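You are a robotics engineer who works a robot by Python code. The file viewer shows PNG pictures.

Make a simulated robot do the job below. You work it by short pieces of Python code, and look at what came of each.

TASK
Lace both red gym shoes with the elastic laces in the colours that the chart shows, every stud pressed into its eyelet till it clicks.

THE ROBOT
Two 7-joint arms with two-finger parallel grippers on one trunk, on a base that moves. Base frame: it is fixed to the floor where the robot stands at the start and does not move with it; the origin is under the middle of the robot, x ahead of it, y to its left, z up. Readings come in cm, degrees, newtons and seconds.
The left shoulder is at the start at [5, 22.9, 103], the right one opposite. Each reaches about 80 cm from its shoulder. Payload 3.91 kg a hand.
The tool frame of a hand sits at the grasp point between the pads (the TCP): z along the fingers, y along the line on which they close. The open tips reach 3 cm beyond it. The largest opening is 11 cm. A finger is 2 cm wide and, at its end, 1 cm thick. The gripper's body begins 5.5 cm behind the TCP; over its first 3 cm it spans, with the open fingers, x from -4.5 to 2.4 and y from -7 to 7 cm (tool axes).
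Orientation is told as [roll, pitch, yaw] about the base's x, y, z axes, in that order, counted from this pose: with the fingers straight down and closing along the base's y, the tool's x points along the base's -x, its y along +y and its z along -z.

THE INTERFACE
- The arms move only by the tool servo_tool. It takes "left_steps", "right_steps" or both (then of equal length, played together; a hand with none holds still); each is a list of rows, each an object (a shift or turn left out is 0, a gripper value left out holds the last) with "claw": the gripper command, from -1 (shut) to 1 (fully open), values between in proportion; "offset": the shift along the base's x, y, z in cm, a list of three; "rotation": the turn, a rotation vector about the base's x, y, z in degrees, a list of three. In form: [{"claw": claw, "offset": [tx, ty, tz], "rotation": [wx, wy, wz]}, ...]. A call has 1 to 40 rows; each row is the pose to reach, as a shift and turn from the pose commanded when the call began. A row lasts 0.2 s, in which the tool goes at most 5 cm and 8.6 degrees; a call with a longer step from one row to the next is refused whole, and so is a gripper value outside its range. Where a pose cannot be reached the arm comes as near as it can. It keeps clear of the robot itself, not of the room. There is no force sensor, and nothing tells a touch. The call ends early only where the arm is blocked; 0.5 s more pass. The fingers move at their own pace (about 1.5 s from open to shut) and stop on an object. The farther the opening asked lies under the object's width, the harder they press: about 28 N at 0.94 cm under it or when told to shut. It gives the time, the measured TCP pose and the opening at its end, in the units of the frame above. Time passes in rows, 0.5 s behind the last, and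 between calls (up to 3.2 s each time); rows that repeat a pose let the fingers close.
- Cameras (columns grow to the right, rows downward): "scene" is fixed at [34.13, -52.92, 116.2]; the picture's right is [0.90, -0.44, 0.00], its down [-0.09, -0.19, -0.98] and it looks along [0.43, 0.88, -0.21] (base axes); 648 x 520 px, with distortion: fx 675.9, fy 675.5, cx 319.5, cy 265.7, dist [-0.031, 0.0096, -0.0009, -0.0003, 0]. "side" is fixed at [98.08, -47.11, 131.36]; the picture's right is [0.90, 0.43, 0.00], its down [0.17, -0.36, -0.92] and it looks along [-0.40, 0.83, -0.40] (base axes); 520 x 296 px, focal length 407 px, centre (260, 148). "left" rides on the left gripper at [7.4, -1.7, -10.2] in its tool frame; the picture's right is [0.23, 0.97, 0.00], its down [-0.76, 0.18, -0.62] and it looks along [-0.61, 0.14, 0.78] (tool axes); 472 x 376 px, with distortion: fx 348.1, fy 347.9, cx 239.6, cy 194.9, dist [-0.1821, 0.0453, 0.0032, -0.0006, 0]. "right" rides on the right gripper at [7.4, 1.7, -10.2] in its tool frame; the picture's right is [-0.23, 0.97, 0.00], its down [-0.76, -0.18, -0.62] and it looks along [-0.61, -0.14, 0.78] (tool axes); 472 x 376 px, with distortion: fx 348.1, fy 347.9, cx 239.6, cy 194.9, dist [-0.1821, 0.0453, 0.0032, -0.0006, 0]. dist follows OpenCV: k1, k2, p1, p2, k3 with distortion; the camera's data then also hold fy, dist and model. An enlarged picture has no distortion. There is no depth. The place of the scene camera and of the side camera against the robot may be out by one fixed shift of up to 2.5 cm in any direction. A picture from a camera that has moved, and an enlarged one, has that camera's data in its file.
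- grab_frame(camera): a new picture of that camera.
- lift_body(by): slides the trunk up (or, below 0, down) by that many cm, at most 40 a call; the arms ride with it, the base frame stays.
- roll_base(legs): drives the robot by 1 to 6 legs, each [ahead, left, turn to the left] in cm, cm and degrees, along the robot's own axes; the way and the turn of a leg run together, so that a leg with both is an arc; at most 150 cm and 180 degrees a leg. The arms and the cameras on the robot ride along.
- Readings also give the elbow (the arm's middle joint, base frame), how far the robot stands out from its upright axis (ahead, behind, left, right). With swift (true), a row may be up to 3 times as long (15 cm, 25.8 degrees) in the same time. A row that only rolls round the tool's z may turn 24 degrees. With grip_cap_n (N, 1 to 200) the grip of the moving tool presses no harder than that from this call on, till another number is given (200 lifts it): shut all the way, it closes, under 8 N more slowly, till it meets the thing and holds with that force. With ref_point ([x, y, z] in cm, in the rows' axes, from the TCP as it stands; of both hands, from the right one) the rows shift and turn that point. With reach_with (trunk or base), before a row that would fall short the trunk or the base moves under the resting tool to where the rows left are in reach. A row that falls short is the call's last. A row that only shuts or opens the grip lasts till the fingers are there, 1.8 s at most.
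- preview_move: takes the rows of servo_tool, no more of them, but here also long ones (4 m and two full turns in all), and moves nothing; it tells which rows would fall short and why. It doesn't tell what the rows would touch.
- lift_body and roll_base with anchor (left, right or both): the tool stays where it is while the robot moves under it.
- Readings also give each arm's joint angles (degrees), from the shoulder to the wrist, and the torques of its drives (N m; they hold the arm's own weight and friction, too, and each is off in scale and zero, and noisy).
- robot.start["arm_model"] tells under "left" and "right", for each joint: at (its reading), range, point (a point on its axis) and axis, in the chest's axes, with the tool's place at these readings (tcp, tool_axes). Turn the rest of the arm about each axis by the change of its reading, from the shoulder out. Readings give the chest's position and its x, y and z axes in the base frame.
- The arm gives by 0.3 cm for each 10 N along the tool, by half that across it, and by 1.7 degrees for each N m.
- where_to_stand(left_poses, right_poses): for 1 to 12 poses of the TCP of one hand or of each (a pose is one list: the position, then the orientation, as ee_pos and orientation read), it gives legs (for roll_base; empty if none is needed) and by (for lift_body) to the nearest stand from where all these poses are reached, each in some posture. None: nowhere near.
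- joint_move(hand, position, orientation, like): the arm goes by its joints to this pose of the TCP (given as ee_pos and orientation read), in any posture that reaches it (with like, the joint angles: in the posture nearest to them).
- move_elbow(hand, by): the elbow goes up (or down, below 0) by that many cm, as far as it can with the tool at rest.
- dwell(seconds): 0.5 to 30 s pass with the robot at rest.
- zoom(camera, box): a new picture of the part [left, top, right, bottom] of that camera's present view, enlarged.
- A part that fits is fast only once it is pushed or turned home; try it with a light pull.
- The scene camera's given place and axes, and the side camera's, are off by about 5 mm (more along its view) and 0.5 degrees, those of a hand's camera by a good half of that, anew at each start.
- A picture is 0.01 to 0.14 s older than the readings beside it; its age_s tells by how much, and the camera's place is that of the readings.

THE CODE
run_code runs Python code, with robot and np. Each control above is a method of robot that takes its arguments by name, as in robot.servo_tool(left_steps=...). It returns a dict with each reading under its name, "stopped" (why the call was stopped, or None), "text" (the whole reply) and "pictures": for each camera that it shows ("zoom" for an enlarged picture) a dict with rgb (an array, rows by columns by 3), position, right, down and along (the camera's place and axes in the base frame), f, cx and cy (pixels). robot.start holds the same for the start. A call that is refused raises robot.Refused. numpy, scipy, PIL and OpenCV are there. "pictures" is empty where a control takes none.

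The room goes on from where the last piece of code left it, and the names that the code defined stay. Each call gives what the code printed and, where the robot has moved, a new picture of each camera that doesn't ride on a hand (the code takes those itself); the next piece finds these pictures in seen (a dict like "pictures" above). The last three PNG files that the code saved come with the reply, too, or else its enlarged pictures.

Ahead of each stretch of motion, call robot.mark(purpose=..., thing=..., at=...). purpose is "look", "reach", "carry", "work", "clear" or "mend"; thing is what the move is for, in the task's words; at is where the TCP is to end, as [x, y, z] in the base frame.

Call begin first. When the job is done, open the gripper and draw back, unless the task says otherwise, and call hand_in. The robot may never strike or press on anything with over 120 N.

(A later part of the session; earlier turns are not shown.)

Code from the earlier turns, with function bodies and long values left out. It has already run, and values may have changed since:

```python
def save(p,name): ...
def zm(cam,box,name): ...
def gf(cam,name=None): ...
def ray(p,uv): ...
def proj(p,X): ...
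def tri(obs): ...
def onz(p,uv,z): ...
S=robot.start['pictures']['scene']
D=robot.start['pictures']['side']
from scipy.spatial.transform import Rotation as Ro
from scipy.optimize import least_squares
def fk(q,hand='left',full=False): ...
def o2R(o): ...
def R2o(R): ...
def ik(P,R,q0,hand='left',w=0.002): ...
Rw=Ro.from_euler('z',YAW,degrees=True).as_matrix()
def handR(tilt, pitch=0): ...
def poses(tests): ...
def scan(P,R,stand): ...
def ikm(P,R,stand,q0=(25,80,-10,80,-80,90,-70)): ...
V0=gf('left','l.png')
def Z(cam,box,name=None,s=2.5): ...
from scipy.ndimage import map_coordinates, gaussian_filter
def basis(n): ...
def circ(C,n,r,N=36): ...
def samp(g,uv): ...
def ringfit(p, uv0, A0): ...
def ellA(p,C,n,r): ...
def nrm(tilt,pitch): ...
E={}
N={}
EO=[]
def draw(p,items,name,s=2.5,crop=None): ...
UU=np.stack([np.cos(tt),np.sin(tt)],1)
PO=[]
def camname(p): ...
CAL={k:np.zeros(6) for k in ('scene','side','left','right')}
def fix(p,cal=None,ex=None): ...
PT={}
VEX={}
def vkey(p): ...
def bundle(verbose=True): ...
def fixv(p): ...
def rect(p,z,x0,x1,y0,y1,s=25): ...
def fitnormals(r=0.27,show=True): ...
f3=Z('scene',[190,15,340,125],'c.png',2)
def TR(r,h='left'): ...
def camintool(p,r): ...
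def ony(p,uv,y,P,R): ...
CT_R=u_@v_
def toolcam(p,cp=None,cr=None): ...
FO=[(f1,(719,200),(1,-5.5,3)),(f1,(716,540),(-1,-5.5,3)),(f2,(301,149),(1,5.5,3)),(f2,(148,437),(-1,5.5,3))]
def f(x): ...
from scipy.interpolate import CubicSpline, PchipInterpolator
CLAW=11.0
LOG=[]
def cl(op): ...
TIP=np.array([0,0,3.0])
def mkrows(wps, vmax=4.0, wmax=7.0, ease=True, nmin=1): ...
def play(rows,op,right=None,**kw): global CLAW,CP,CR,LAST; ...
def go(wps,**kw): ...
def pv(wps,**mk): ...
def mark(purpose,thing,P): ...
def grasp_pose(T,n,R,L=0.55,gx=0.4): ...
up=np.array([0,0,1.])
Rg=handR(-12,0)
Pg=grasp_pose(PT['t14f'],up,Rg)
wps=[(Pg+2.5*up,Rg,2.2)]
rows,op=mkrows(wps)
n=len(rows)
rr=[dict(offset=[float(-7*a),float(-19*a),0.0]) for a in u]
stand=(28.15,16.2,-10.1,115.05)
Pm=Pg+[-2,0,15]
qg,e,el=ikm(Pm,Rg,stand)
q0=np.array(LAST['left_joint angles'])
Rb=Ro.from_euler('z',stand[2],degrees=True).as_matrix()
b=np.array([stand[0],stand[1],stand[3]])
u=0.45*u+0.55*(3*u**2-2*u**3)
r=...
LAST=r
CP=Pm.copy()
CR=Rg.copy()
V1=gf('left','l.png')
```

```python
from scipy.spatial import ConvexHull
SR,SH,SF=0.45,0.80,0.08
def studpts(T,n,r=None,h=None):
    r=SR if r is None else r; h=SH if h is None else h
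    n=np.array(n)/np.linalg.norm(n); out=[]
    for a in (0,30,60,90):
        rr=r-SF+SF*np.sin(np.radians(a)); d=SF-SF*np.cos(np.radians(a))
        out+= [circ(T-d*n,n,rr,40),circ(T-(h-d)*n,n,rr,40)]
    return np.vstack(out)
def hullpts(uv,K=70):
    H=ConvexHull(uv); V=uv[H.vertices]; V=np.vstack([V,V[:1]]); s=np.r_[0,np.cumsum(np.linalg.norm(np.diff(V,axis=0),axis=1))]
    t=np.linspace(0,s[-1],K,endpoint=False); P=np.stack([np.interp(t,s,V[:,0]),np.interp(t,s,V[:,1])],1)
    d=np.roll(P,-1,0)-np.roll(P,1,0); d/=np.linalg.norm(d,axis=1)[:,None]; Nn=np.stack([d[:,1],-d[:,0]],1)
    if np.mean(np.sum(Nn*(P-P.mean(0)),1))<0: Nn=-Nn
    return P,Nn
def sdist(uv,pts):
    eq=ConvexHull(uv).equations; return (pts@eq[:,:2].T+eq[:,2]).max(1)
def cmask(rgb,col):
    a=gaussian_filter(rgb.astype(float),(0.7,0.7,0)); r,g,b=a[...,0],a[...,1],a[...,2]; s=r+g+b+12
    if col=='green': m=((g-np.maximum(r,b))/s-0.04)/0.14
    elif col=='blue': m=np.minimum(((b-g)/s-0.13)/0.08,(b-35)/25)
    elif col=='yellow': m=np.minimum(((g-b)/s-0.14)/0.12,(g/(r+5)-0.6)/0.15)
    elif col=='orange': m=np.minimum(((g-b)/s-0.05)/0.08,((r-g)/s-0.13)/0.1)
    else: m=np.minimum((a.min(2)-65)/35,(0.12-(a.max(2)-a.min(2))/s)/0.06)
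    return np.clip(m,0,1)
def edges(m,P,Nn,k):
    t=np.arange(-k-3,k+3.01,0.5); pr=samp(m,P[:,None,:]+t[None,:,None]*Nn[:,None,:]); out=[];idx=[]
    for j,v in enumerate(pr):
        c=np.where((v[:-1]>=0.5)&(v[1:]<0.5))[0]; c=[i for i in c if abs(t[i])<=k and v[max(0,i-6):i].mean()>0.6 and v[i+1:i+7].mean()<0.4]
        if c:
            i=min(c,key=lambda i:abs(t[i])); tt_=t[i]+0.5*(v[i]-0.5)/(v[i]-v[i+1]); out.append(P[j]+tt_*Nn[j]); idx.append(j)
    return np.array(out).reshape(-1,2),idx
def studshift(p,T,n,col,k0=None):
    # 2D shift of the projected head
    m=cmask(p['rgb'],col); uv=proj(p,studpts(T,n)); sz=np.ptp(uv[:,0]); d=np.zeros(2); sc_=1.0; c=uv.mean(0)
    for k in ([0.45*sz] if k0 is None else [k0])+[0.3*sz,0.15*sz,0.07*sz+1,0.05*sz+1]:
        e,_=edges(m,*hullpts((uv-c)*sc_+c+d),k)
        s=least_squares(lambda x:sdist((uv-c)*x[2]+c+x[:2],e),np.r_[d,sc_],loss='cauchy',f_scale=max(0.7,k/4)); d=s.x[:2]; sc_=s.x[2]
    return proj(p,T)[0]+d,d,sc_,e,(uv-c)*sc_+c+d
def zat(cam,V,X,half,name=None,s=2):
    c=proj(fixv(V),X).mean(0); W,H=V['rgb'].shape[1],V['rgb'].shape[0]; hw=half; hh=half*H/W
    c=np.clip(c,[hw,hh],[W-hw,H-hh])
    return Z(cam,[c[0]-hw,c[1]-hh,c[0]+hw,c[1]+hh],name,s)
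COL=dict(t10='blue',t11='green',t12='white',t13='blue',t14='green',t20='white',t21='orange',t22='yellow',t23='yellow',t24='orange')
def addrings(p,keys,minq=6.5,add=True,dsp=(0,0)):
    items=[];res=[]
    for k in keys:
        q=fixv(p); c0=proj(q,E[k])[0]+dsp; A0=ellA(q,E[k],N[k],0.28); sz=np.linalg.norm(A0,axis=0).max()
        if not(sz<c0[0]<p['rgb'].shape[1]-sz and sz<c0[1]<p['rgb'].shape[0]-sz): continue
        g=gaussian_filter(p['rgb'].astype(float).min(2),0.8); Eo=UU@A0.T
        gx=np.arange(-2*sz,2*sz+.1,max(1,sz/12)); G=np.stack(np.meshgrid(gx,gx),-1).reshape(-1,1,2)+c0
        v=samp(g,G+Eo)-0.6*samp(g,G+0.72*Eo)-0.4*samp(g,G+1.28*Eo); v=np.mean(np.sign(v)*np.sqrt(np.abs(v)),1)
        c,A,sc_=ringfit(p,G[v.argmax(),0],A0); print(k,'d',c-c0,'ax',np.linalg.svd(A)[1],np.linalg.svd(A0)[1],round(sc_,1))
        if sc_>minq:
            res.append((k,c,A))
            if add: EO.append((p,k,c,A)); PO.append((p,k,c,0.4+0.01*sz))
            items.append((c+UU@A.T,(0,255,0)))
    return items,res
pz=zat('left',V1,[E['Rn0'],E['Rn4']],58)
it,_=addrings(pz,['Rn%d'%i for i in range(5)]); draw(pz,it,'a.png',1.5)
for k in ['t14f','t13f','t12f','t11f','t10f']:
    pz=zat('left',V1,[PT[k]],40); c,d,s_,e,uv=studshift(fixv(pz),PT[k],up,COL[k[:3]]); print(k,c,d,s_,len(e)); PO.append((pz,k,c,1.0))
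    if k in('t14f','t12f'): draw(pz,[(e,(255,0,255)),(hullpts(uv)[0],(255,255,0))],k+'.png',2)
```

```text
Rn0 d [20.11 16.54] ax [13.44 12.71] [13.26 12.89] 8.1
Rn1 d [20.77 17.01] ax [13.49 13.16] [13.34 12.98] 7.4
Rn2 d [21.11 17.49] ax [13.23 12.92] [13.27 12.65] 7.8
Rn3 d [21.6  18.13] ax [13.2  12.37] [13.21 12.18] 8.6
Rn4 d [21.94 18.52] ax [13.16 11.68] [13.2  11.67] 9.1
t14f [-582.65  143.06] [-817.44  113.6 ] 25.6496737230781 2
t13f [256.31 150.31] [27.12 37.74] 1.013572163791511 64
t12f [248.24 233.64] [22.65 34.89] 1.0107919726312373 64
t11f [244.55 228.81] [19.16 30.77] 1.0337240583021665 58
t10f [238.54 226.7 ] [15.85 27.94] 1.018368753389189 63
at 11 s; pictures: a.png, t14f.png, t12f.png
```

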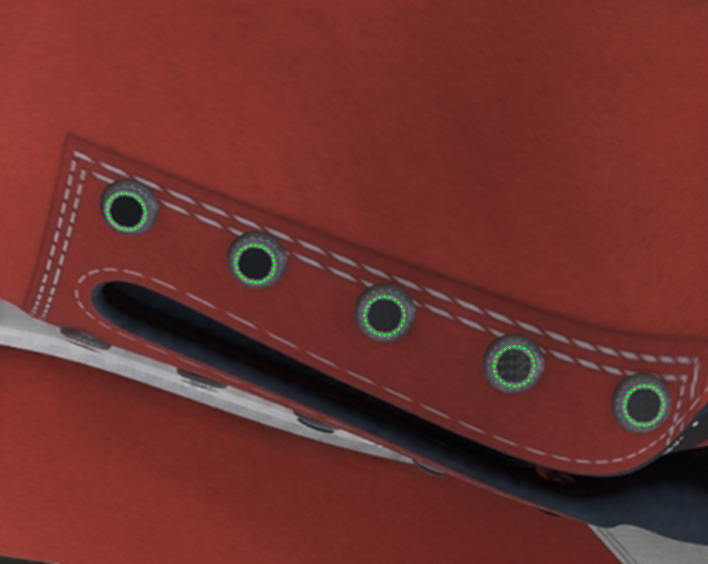

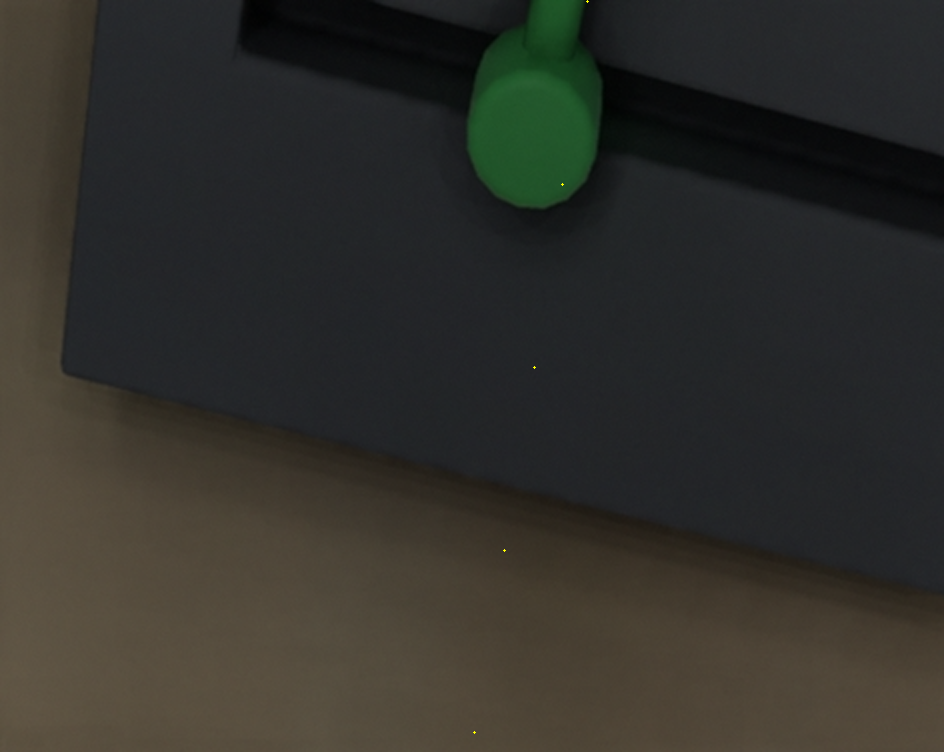

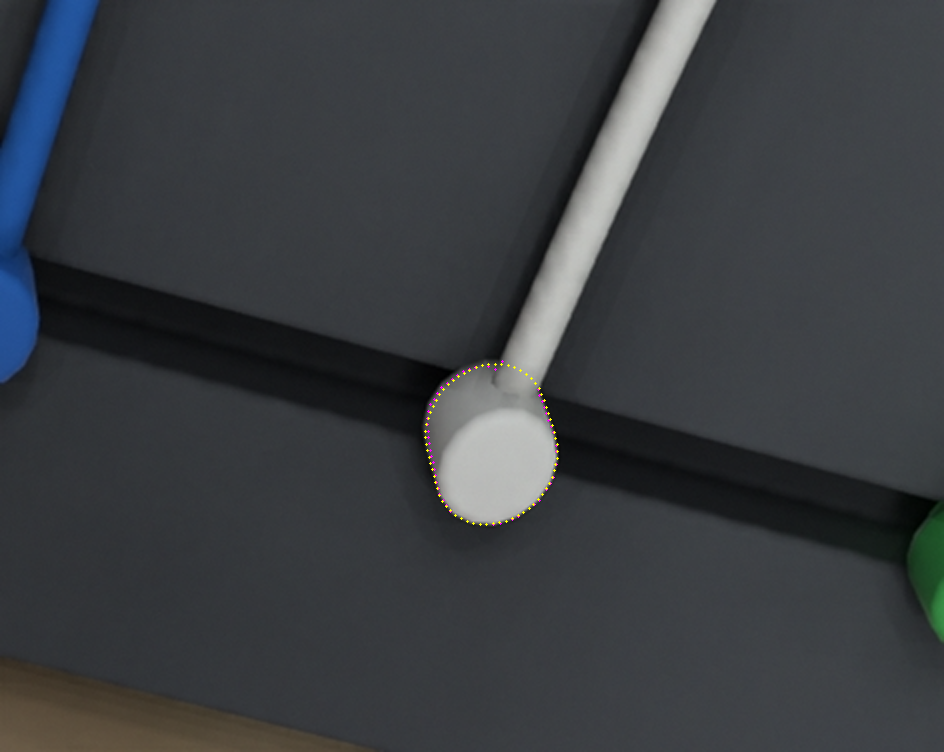

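```python
i=[j for j,o in enumerate(PO) if o[1]=='t14f' and camname(o[0])=='left'][-1]
PO[i]=(PO[i][0],'t14f',np.array([533,139])/2,1.5)
g1=Z('scene',[295,225,403,310],'a.png',2)
g2=Z('side',[285,125,372,180],'b.png',2.5)
P,R=TR(LAST)
cs=[(x,y,3) for y in (5.5,-5.5) for x in (1,-1)]
print(cs); print(proj(fix(g1),[P+R@c for c in cs])*2); print(proj(fix(g2),[P+R@c for c in cs])*2.5)
```

```text
[(1, 5.5, 3), (-1, 5.5, 3), (1, -5.5, 3), (-1, -5.5, 3)]
[[ 206.47  719.15]
 [ 151.11  645.95]
 [1100.88  643.22]
 [1031.57  574.09]]
[[ 300.83  463.04]
 [ 359.06  395.24]
 [ 970.49  636.49]
 [1021.66  561.28]]
at 11 s; pictures: a.png, b.png
```

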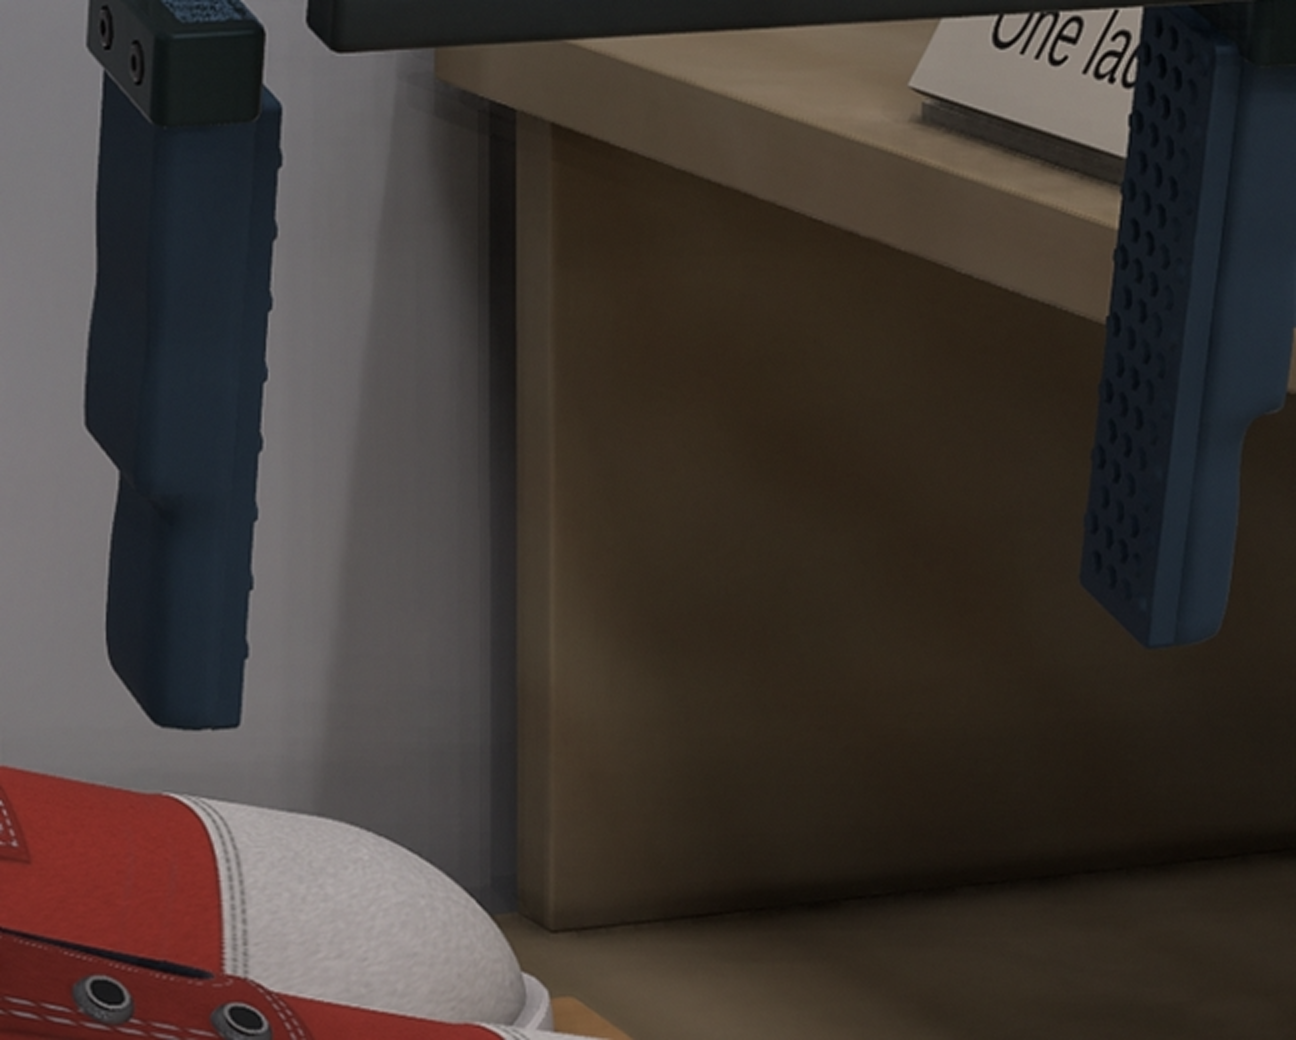

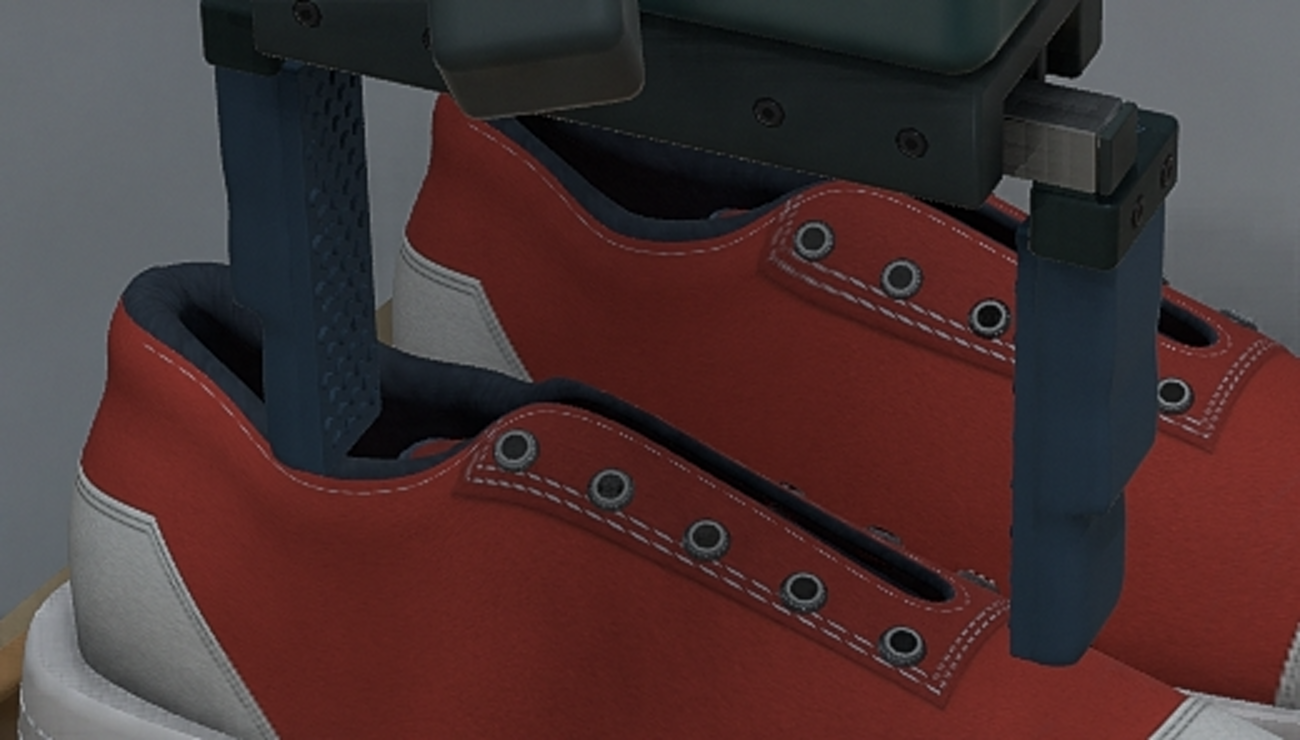

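```python
CT_P=np.array([7.39,-1.69,-10.19])
def toolpose(V,ex=None):
    q=fix(V,{'left':np.zeros(6)},VEX.get(vkey(V)) if ex is None else ex)
    M=np.array([q['right'],q['down'],q['along']]).T; R=M@CT_R.T
    return q['position']-R@CT_P,R
TO=[] # (pic, hand view, tool point, uv, sigma)
w_=0.97
for p,uv,X in FO: TO.append((p,V0,np.array([X[0]*w_,X[1]*5.55/5.5,3]),np.array(uv)/2,2.0))
for p,V,X,uv,s in [(f3,V0,(1,5.55,3),(165,897),2),(f3,V0,(-1,5.55,3),(294,897),2),(g1,V1,(1,5.55,3),(241,728),2),(g1,V1,(1,-5.55,3),(1149,649),2),(g1,V1,(-1,-5.55,3),(1079,583),2),
                   (g2,V1,(-1,5.55,3),(382,413),2.5),(g2,V1,(1,-5.55,3),(1010,655),2.5)]:
    TO.append((p,V,np.array(X)*[w_,1,1],np.array(uv)/s,1.5))
def bundle(verbose=True):
    keys=sorted({k for _,k,_,_ in PO if len({vkey(p) for p,kk,_,_ in PO if kk==k})>=2})
    for k in keys:
        if k not in PT: PT[k]=tri([(fix(p),uv) for p,kk,uv,_ in PO if kk==k])[0]
    cams=['scene','side','left']
    vs=sorted({vkey(p) for p,_,_,_ in PO if camname(p)=='left'}|{vkey(o[1]) for o in TO})
    groups={}
    for p,k,uv,s in PO:
        if k in keys: groups.setdefault(id(p),[p,[],[],[]]); g=groups[id(p)]; g[1].append(keys.index(k)); g[2].append(uv); g[3].append(s)
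    Ms=[np.array([S['right'],S['down'],S['along']]).T,np.array([D['right'],D['down'],D['along']]).T]
    nv=len(vs)
    def f(x):
        cal={c:x[6*i:6*i+6] for i,c in enumerate(cams)}; sh=x[18:21]; ex=x[21:21+6*nv].reshape(-1,6); P=x[21+6*nv:].reshape(-1,3)
        out=[]
        for p,idx,uv,s in groups.values():
            e=ex[vs.index(vkey(p))] if camname(p)=='left' else None
            out.append(((proj(fix(p,cal,e),P[idx])-np.array(uv))/np.array(s)[:,None]).ravel())
        for p,V,X,uv,s in TO:
            e=ex[vs.index(vkey(V))]; Pt,Rt=toolpose(V,e)
            out.append((proj(fix(p,cal,e if camname(p)=='left' else None),Pt+Rt@X)[0]-uv)/s)
        for i in range(2): out+= [(cal[cams[i]][:3]-Ms[i].T@sh)/np.array([.4,.4,.8]),cal[cams[i]][3:]/0.4]
        out+=[sh/1.5,cal['left'][:3]/0.3,cal['left'][3:]/0.3,(ex/np.array([.08,.08,.08,.08,.08,.08])).ravel()]
        return np.concatenate(out)
    x0=np.r_[np.concatenate([CAL[c] for c in cams]),np.zeros(3),np.concatenate([VEX.get(v,np.zeros(6)) for v in vs]),np.concatenate([PT[k] for k in keys])]
    s=least_squares(f,x0,loss='soft_l1',f_scale=2,x_scale='jac',max_nfev=25)
    x=s.x
    for i,c in enumerate(cams): CAL[c]=x[6*i:6*i+6].copy()
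    for v,e in zip(vs,x[21:21+6*nv].reshape(-1,6)): VEX[v]=e.copy()
    for k,P in zip(keys,x[21+6*nv:].reshape(-1,3)): PT[k]=P.copy()
    sd_=np.sqrt(np.diag(np.linalg.inv(s.jac.T@s.jac)))
    if verbose:
        print('rms',np.sqrt(np.mean(s.fun**2)),'max',np.abs(s.fun).max(),'shift',x[18:21]); 
        for i,c in enumerate(cams): print(c,CAL[c],'sd',sd_[6*i:6*i+6])
        print('view corr',np.array([VEX[v] for v in vs]))
    return keys
keys=bundle()
for k in ['t14f','t10f','t20f','t24f','Rn0','Rn4','Ln0','Ln4']: print(k,PT[k])
fitnormals(0.28,False)
print(toolpose(V1)[0],CP)
```

```text
rms 0.3773384768494201 max 1.8004676394908756 shift [ 0.82  0.91 -0.48]
scene [0.37 0.18 1.39 0.41 0.23 0.37] sd [0.19 0.18 0.19 0.11 0.11 0.09]
side [ 1.16  0.32  0.84 -0.13 -0.11 -0.03] sd [0.2  0.19 0.18 0.12 0.12 0.11]
left [-0.15 -0.19 -0.24 -0.16  0.21  0.11] sd [0.04 0.03 0.03 0.09 0.11 0.08]
view corr [[ 0.04  0.04  0.01 -0.04  0.04 -0.02]
 [-0.04 -0.1  -0.01  0.04 -0.06  0.  ]
 [-0.01  0.02 -0.03 -0.01  0.01  0.01]]
t14f [80.65 26.98 80.55]
t10f [64.1  29.11 80.57]
t20f [62.82 19.24 80.54]
t24f [79.39 17.11 80.53]
Rn0 [72.41 40.95 89.16]
Rn4 [79.95 39.99 87.32]
Ln0 [74.24 54.33 88.53]
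Ln4 [81.76 53.38 87.03]
[79.17 26.69 97.78] [79.1  26.65 97.69]
at 11 s; pictures: none, as the robot has not moved
```

```python
CP=(toolpose(V1)[0]+CP)/2
Pg=grasp_pose(PT['t14f'],up,Rg)
mark('reach','green lace',Pg)
go([(Pg+2.0*up,Rg,2.2)],vmax=2.2,nmin=8)
V2=gf('left','l.png')
its=[]
for k in ['t14f','t14n','t13f','t13n']:
    pz=zat('left',V2,[PT[k]],40); 
    try:
        c,d,s_,e,uv=studshift(fixv(pz),PT[k],up,COL[k[:3]]); print(k,c,d,s_,len(e)); its.append((pz,k,c,1.2))
    except Exception as ex: print(k,ex); continue
    if k in('t14f','t14n'): draw(pz,[(e,(255,0,255)),(hullpts(uv)[0],(255,255,0))],k+'.png',1.5)
```

```text
t 12.9 rows 8 stop None | read-cmd [-0.02  0.08 -0.03] [ 0.  -0.   0.2] open 2.21 q [93.2, 30.7, -115.6, 87.5, -92.3, 76.7, -29.6] elbow [66.85, 47.06, 115.59]
left {'position': array([81.2 , 17.57, 93.46]), 'right': array([-0.99, -0.1 , -0.04]), 'down': array([-0.1 ,  0.63,  0.77]), 'along': array([-0.05,  0.77, -0.64]), 'f': 348.1, 'cx': 239.6, 'cy': 194.9, 'fy': 347.9, 'dist': array([-0.18,  0.05,  0.  , -0.  ,  0.  ]), 'model': 'radial', 'age_s': 0.034}
t14f [223.69 192.91] [-12.5   -0.99] 1.0232325665949293 60
t14n [213.33 157.49] [-16.99   1.97] 1.0103704126081323 62
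t13f [217.28 196.12] [-12.19   0.82] 1.0067080871187193 63
t13n [205.63 202.65] [-19.02   4.08] 1.0095492335311194 63
at 13 s; pictures: scene, side, l.png, t14f.png, t14n.png
```

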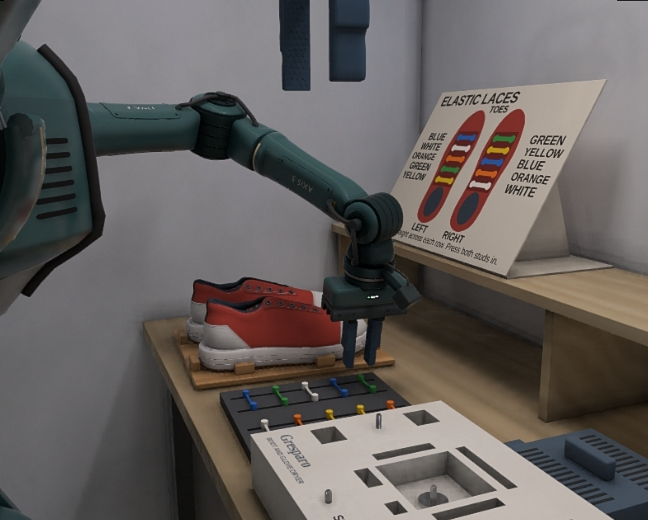

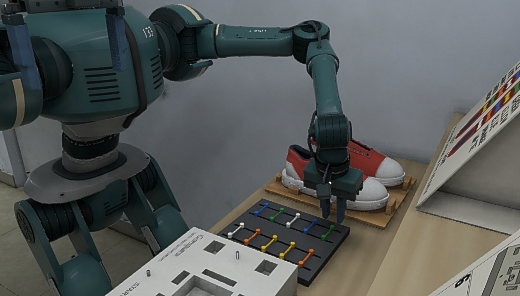

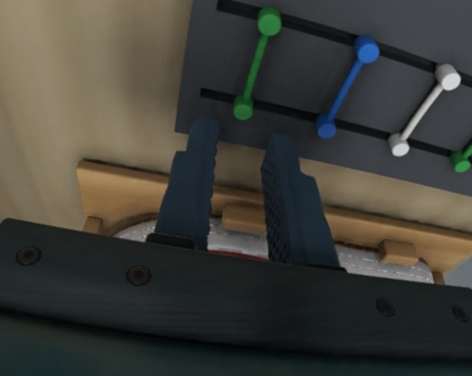

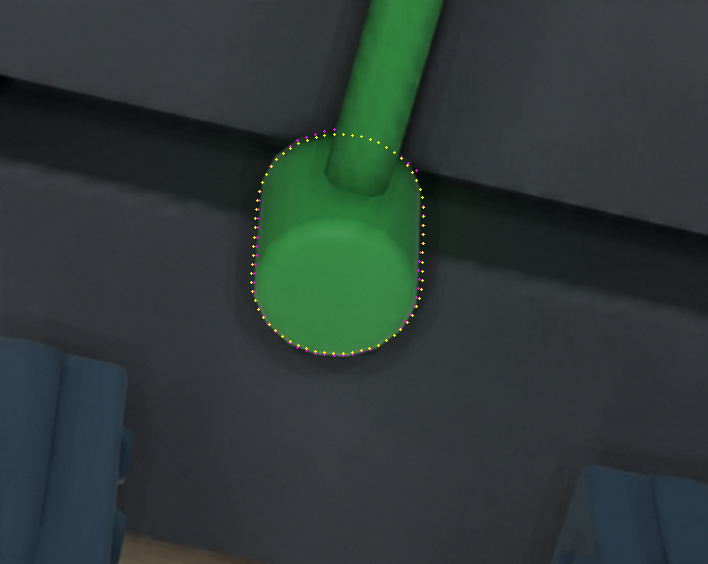

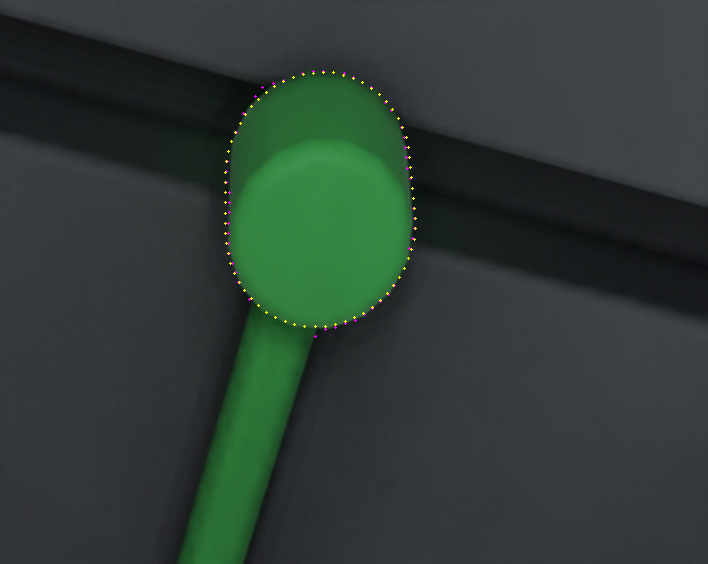

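```python
PO+=its
TO.append((its[0][0],V2,np.array([0.97,-1.155,3]),np.array([128,366])/1.5,2)); TO.append((its[0][0],V2,np.array([0.97,1.155,3]),np.array([589,463])/1.5,2))
keys=bundle(); fitnormals(0.28,False)
Pt,Rt=toolpose(V2); print(Pt,CP,Ro.from_matrix(Rt@CR.T).as_rotvec(degrees=True),PT['t14f'])
CP=Pt.copy()
Pg=grasp_pose(PT['t14f'],up,Rg)
rows,op=mkrows([(Pg,Rg,1.8)],vmax=0.8,nmin=3)
rows+=[dict(rows[-1]),dict(rows[-1],claw=-1.0)]
play(rows,0.0)
V3=gf('left')
pz=zat('left',V3,[PT['t14f']],45,'a.png',2)
pz2=zat('scene',S,[PT['t14f']],54,'b.png',1.5)
```

```text
rms 0.42396470950652937 max 2.773561442829589 shift [ 0.93  0.9  -0.49]
scene [0.47 0.19 1.37 0.41 0.19 0.35] sd [0.18 0.17 0.18 0.1  0.1  0.08]
side [ 1.28  0.33  0.79 -0.13 -0.15 -0.07] sd [0.19 0.19 0.17 0.11 0.12 0.1 ]
left [-0.16 -0.19 -0.23 -0.18  0.24  0.09] sd [0.03 0.03 0.03 0.09 0.1  0.08]
view corr [[ 0.04  0.05  0.01 -0.04  0.04 -0.02]
 [-0.03 -0.09  0.01  0.04 -0.04 -0.  ]
 [-0.06  0.01 -0.01 -0.01 -0.    0.  ]
 [ 0.04  0.   -0.03  0.    0.    0.  ]]
[80.63 27.03 85.05] [80.62 26.75 85.01] [0.  0.1 0.2] [80.72 27.02 80.5 ]
t 14.3 rows 5 stop None | read-cmd [ 0.09 -0.2  -0.1 ] [ 0.1  -0.01  0.2 ] open 0.75 q [90.8, 29.2, -116.1, 85.4, -93.5, 75.0, -29.4] elbow [66.8, 46.43, 114.52]
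left {'position': array([81.19, 17.11, 91.31]), 'right': array([-0.99, -0.1 , -0.05]), 'down': array([-0.1 ,  0.63,  0.77]), 'along': array([-0.05,  0.77, -0.64]), 'f': 348.1, 'cx': 239.6, 'cy': 194.9, 'fy': 347.9, 'dist': array([-0.18,  0.05,  0.  , -0.  ,  0.  ]), 'model': 'radial', 'age_s': 0.045}
at 14 s; pictures: scene, side, a.png, b.png
```

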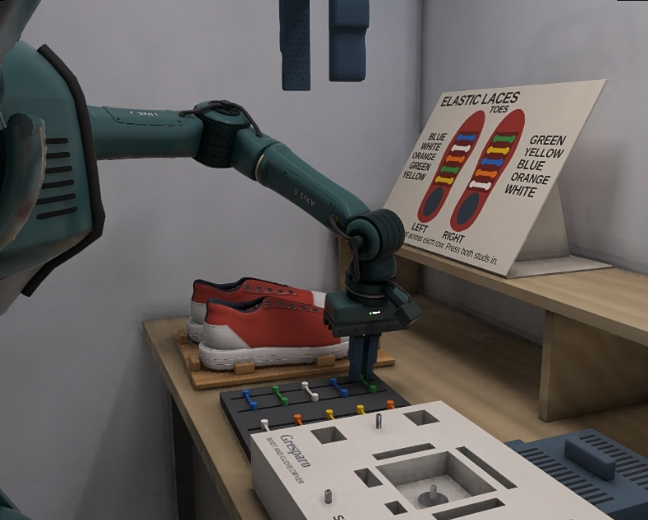

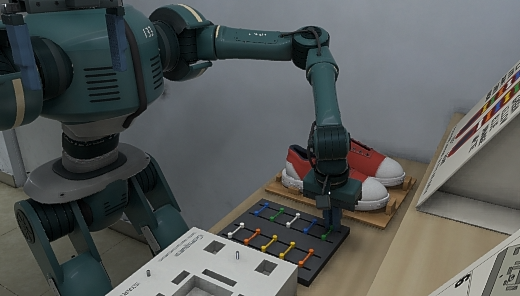

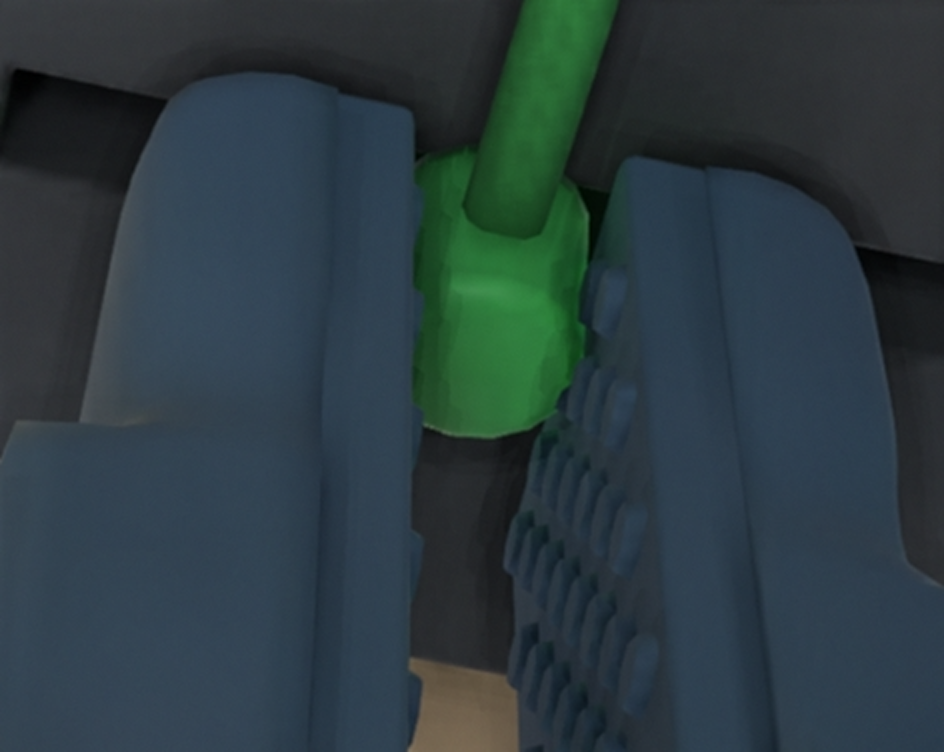

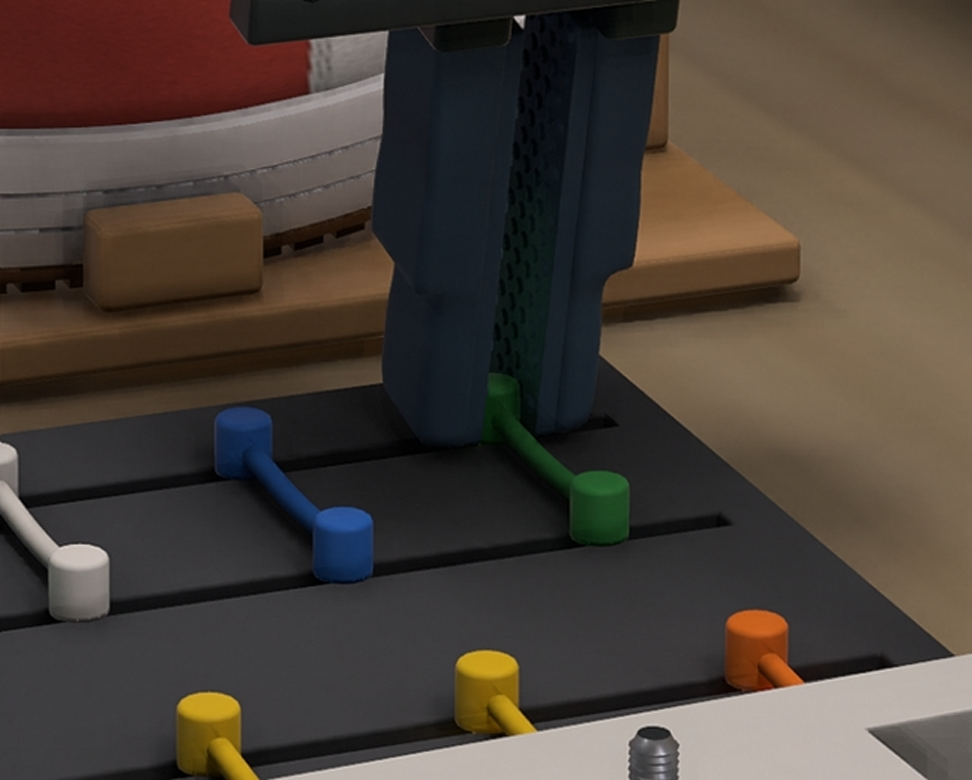

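```python
pzA=pz
its=[]
for k in ['t14n','t13f','t13n','t12f','t12n']:
    pz=zat('left',V3,[PT[k]],40)
    q=fixv(pz); 
    try:
        c,d,s_,e,uv=studshift(q,PT[k],up,COL[k[:3]]); print(k,c,d,s_,len(e)); its.append((pz,k,c,1.2))
    except Exception as ex: print(k,ex)
def localise(V,obs,sp=0.12,sr=0.1):
    def f(x): return np.r_[np.concatenate([(proj(fix(p,None,x),PT[k])[0]-uv)/s for p,k,uv,s in obs]),x[:3]/sp,x[3:]/sr]
    s=least_squares(f,np.zeros(6),loss='soft_l1',f_scale=2); VEX[vkey(V)]=s.x
    Pt,Rt=toolpose(V); print('loc: ex',s.x,'maxres',np.abs(s.fun[:-6]).max().round(1),'true-cmd',Pt-CP,Ro.from_matrix(Rt@CR.T).as_rotvec(degrees=True))
    return Pt,Rt
Pt,Rt=localise(V3,[o for o in its])
print('stud in tool',Rt.T@(PT['t14f']-Pt),Rt.T@up)
draw(pzA,[(hullpts(proj(fixv(pzA),studpts(PT['t14f'],up)))[0],(255,255,0)),(proj(fixv(pzA),circ(PT['t14f'],up,0.4)),(255,0,255))],'a.png',1.5)
```

```text
t14n [239.82 175.2 ] [  8.31 -19.39] 1.0223929660492075 58
t13f [238.34 180.97] [  8.47 -10.19] 0.9926531970252515 64
t13n [230.67 180.18] [  7.98 -16.29] 1.0238235962773068 64
t12f [233.42 182.29] [ 9.04 -8.17] 0.9938585529997194 39
t12n [432.53 173.49] [  4.64 -12.58] 1.038913199718119 45
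loc: ex [-0.04  0.14  0.03  0.18 -0.02 -0.04] maxres 3.3 true-cmd [-0.   -0.08 -0.01] [-0.05  0.    0.25]
stud in tool [0.2  0.01 2.47] [-0.21 -0.   -0.98]
at 14 s; pictures: a.png
```

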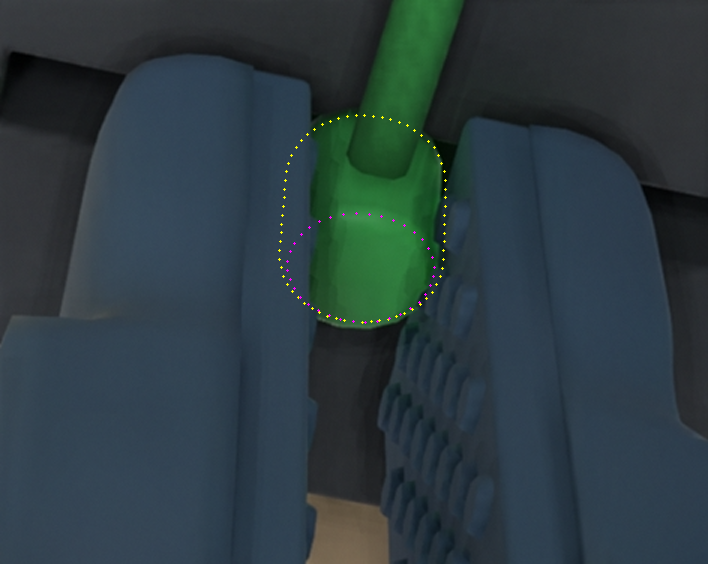

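```python
GT=np.array([0.19,0.0,2.46]); GN=np.array([-0.21,0,-0.978])
def pose_for(T,n,roll_ref=None,gt=None,gn=None):
    # tool pose that puts the held stud's top at T with its axis along n, the closing line kept in the shoe's long direction
    gt=GT if gt is None else gt; gn=GN if gn is None else gn
    n=np.array(n)/np.linalg.norm(n); gn=gn/np.linalg.norm(gn)
    yw=(Rw@[-1,0,0]) if roll_ref is None else roll_ref
    def fr(n,y): y=y-n*(y@n); y/=np.linalg.norm(y); return np.stack([np.cross(y,n),y,n],1)
    R=fr(n,yw)@fr(gn,np.array([0,1.,0])).T
    return np.array(T)-R@gt,R
Pend,Rend=pose_for(E['Rf4']+0.8*N['Rf4'],N['Rf4'])
mark('carry','green lace',Pend)
T1=np.array([80.7,33.0,92.5])
P1,R1=pose_for(T1,nrm(10,5))
go([(CP+3*up,CR,None),(P1,R1,None)],vmax=3)
V4=gf('left')
a=Z('left',[150,10,350,200],'a.png',2)
b=zat('scene',S,[T1-[0,1,2]],54,'b.png',1.5)
c=zat('side',D,[T1-[0,1,2]],44,'c.png',2)
```

```text
t 15.8 rows 5 stop None | read-cmd [ 0.14 -0.34  0.08] [-0.03  0.05  0.03] open 0.71 q [101.4, 45.6, -108.7, 90.7, -80.0, 84.3, -45.3] elbow [63.02, 54.36, 119.04]
left {'position': array([ 82.47,  24.84, 104.8 ]), 'right': array([-0.99, -0.09,  0.07]), 'down': array([-0.02,  0.75,  0.66]), 'along': array([-0.11,  0.66, -0.75]), 'f': 348.1, 'cx': 239.6, 'cy': 194.9, 'fy': 347.9, 'dist': array([-0.18,  0.05,  0.  , -0.  ,  0.  ]), 'model': 'radial', 'age_s': 0.033}
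at 16 s; pictures: scene, side, a.png, b.png, c.png
```

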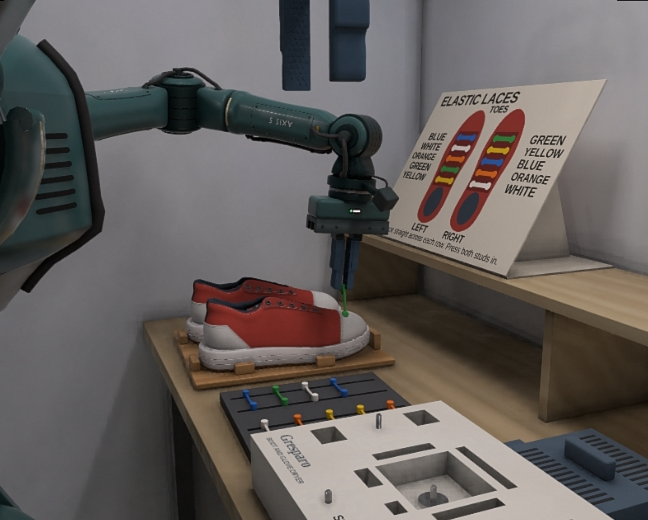

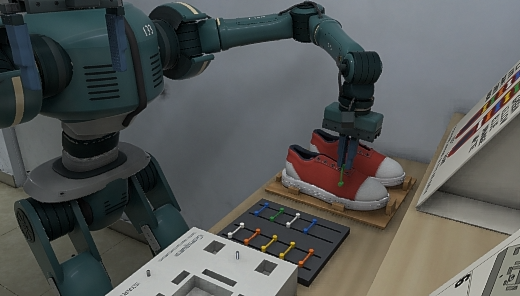

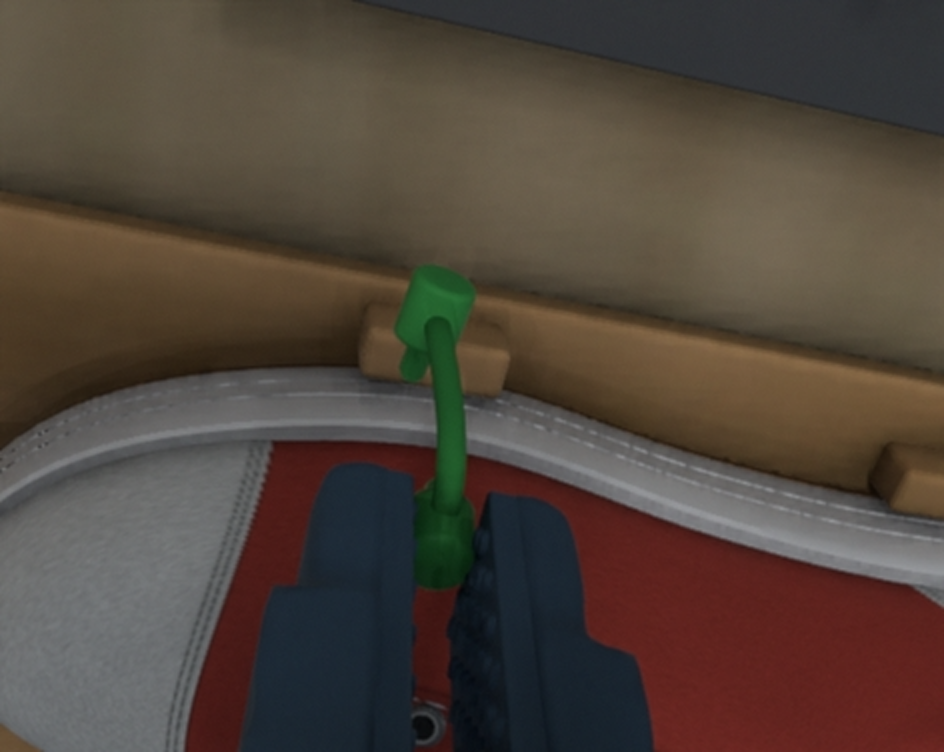

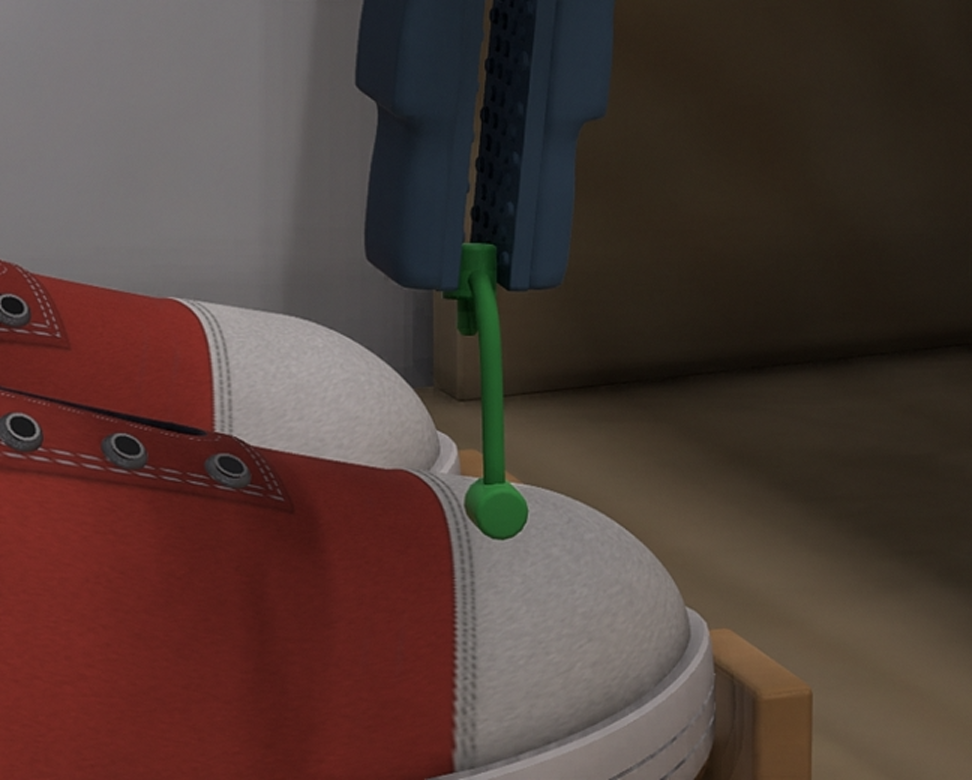

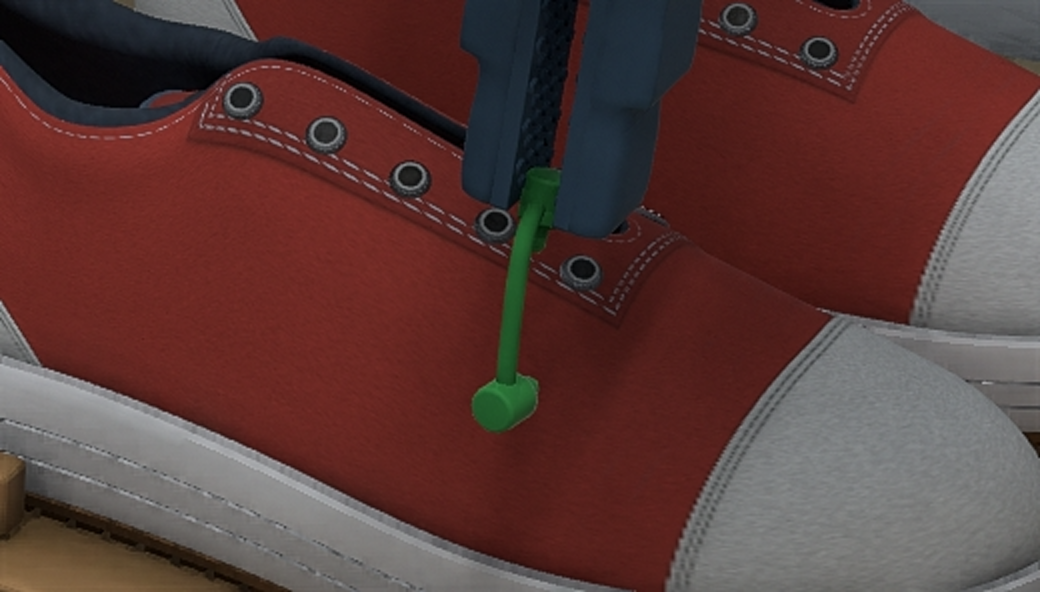

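```python
a1=Z('left',[205,60,284,123],'a.png',2)
a2=Z('left',[205,105,284,168],'b.png',2)
Pt,Rt=toolpose(V4); Tw=Pt+Rt@GT; nw=Rt@GN
q=fixv(a2); draw(a2,[(hullpts(proj(q,studpts(Tw,nw)))[0],(255,255,0)),(proj(q,circ(Tw,nw,0.4)),(255,0,255)),(proj(q,circ(Tw-1.4*nw,nw,0.15,12)),(255,0,255))],'b.png',2)
q=fixv(b); draw(b,[(hullpts(proj(q,studpts(Tw,nw)),30)[0],(255,255,0)),(proj(q,circ(Tw-1.4*nw,nw,0.15,12)),(255,0,255))],'c.png',5,crop=(240,130,400,260))
```

```text
at 16 s; pictures: a.png, b.png, c.png
```

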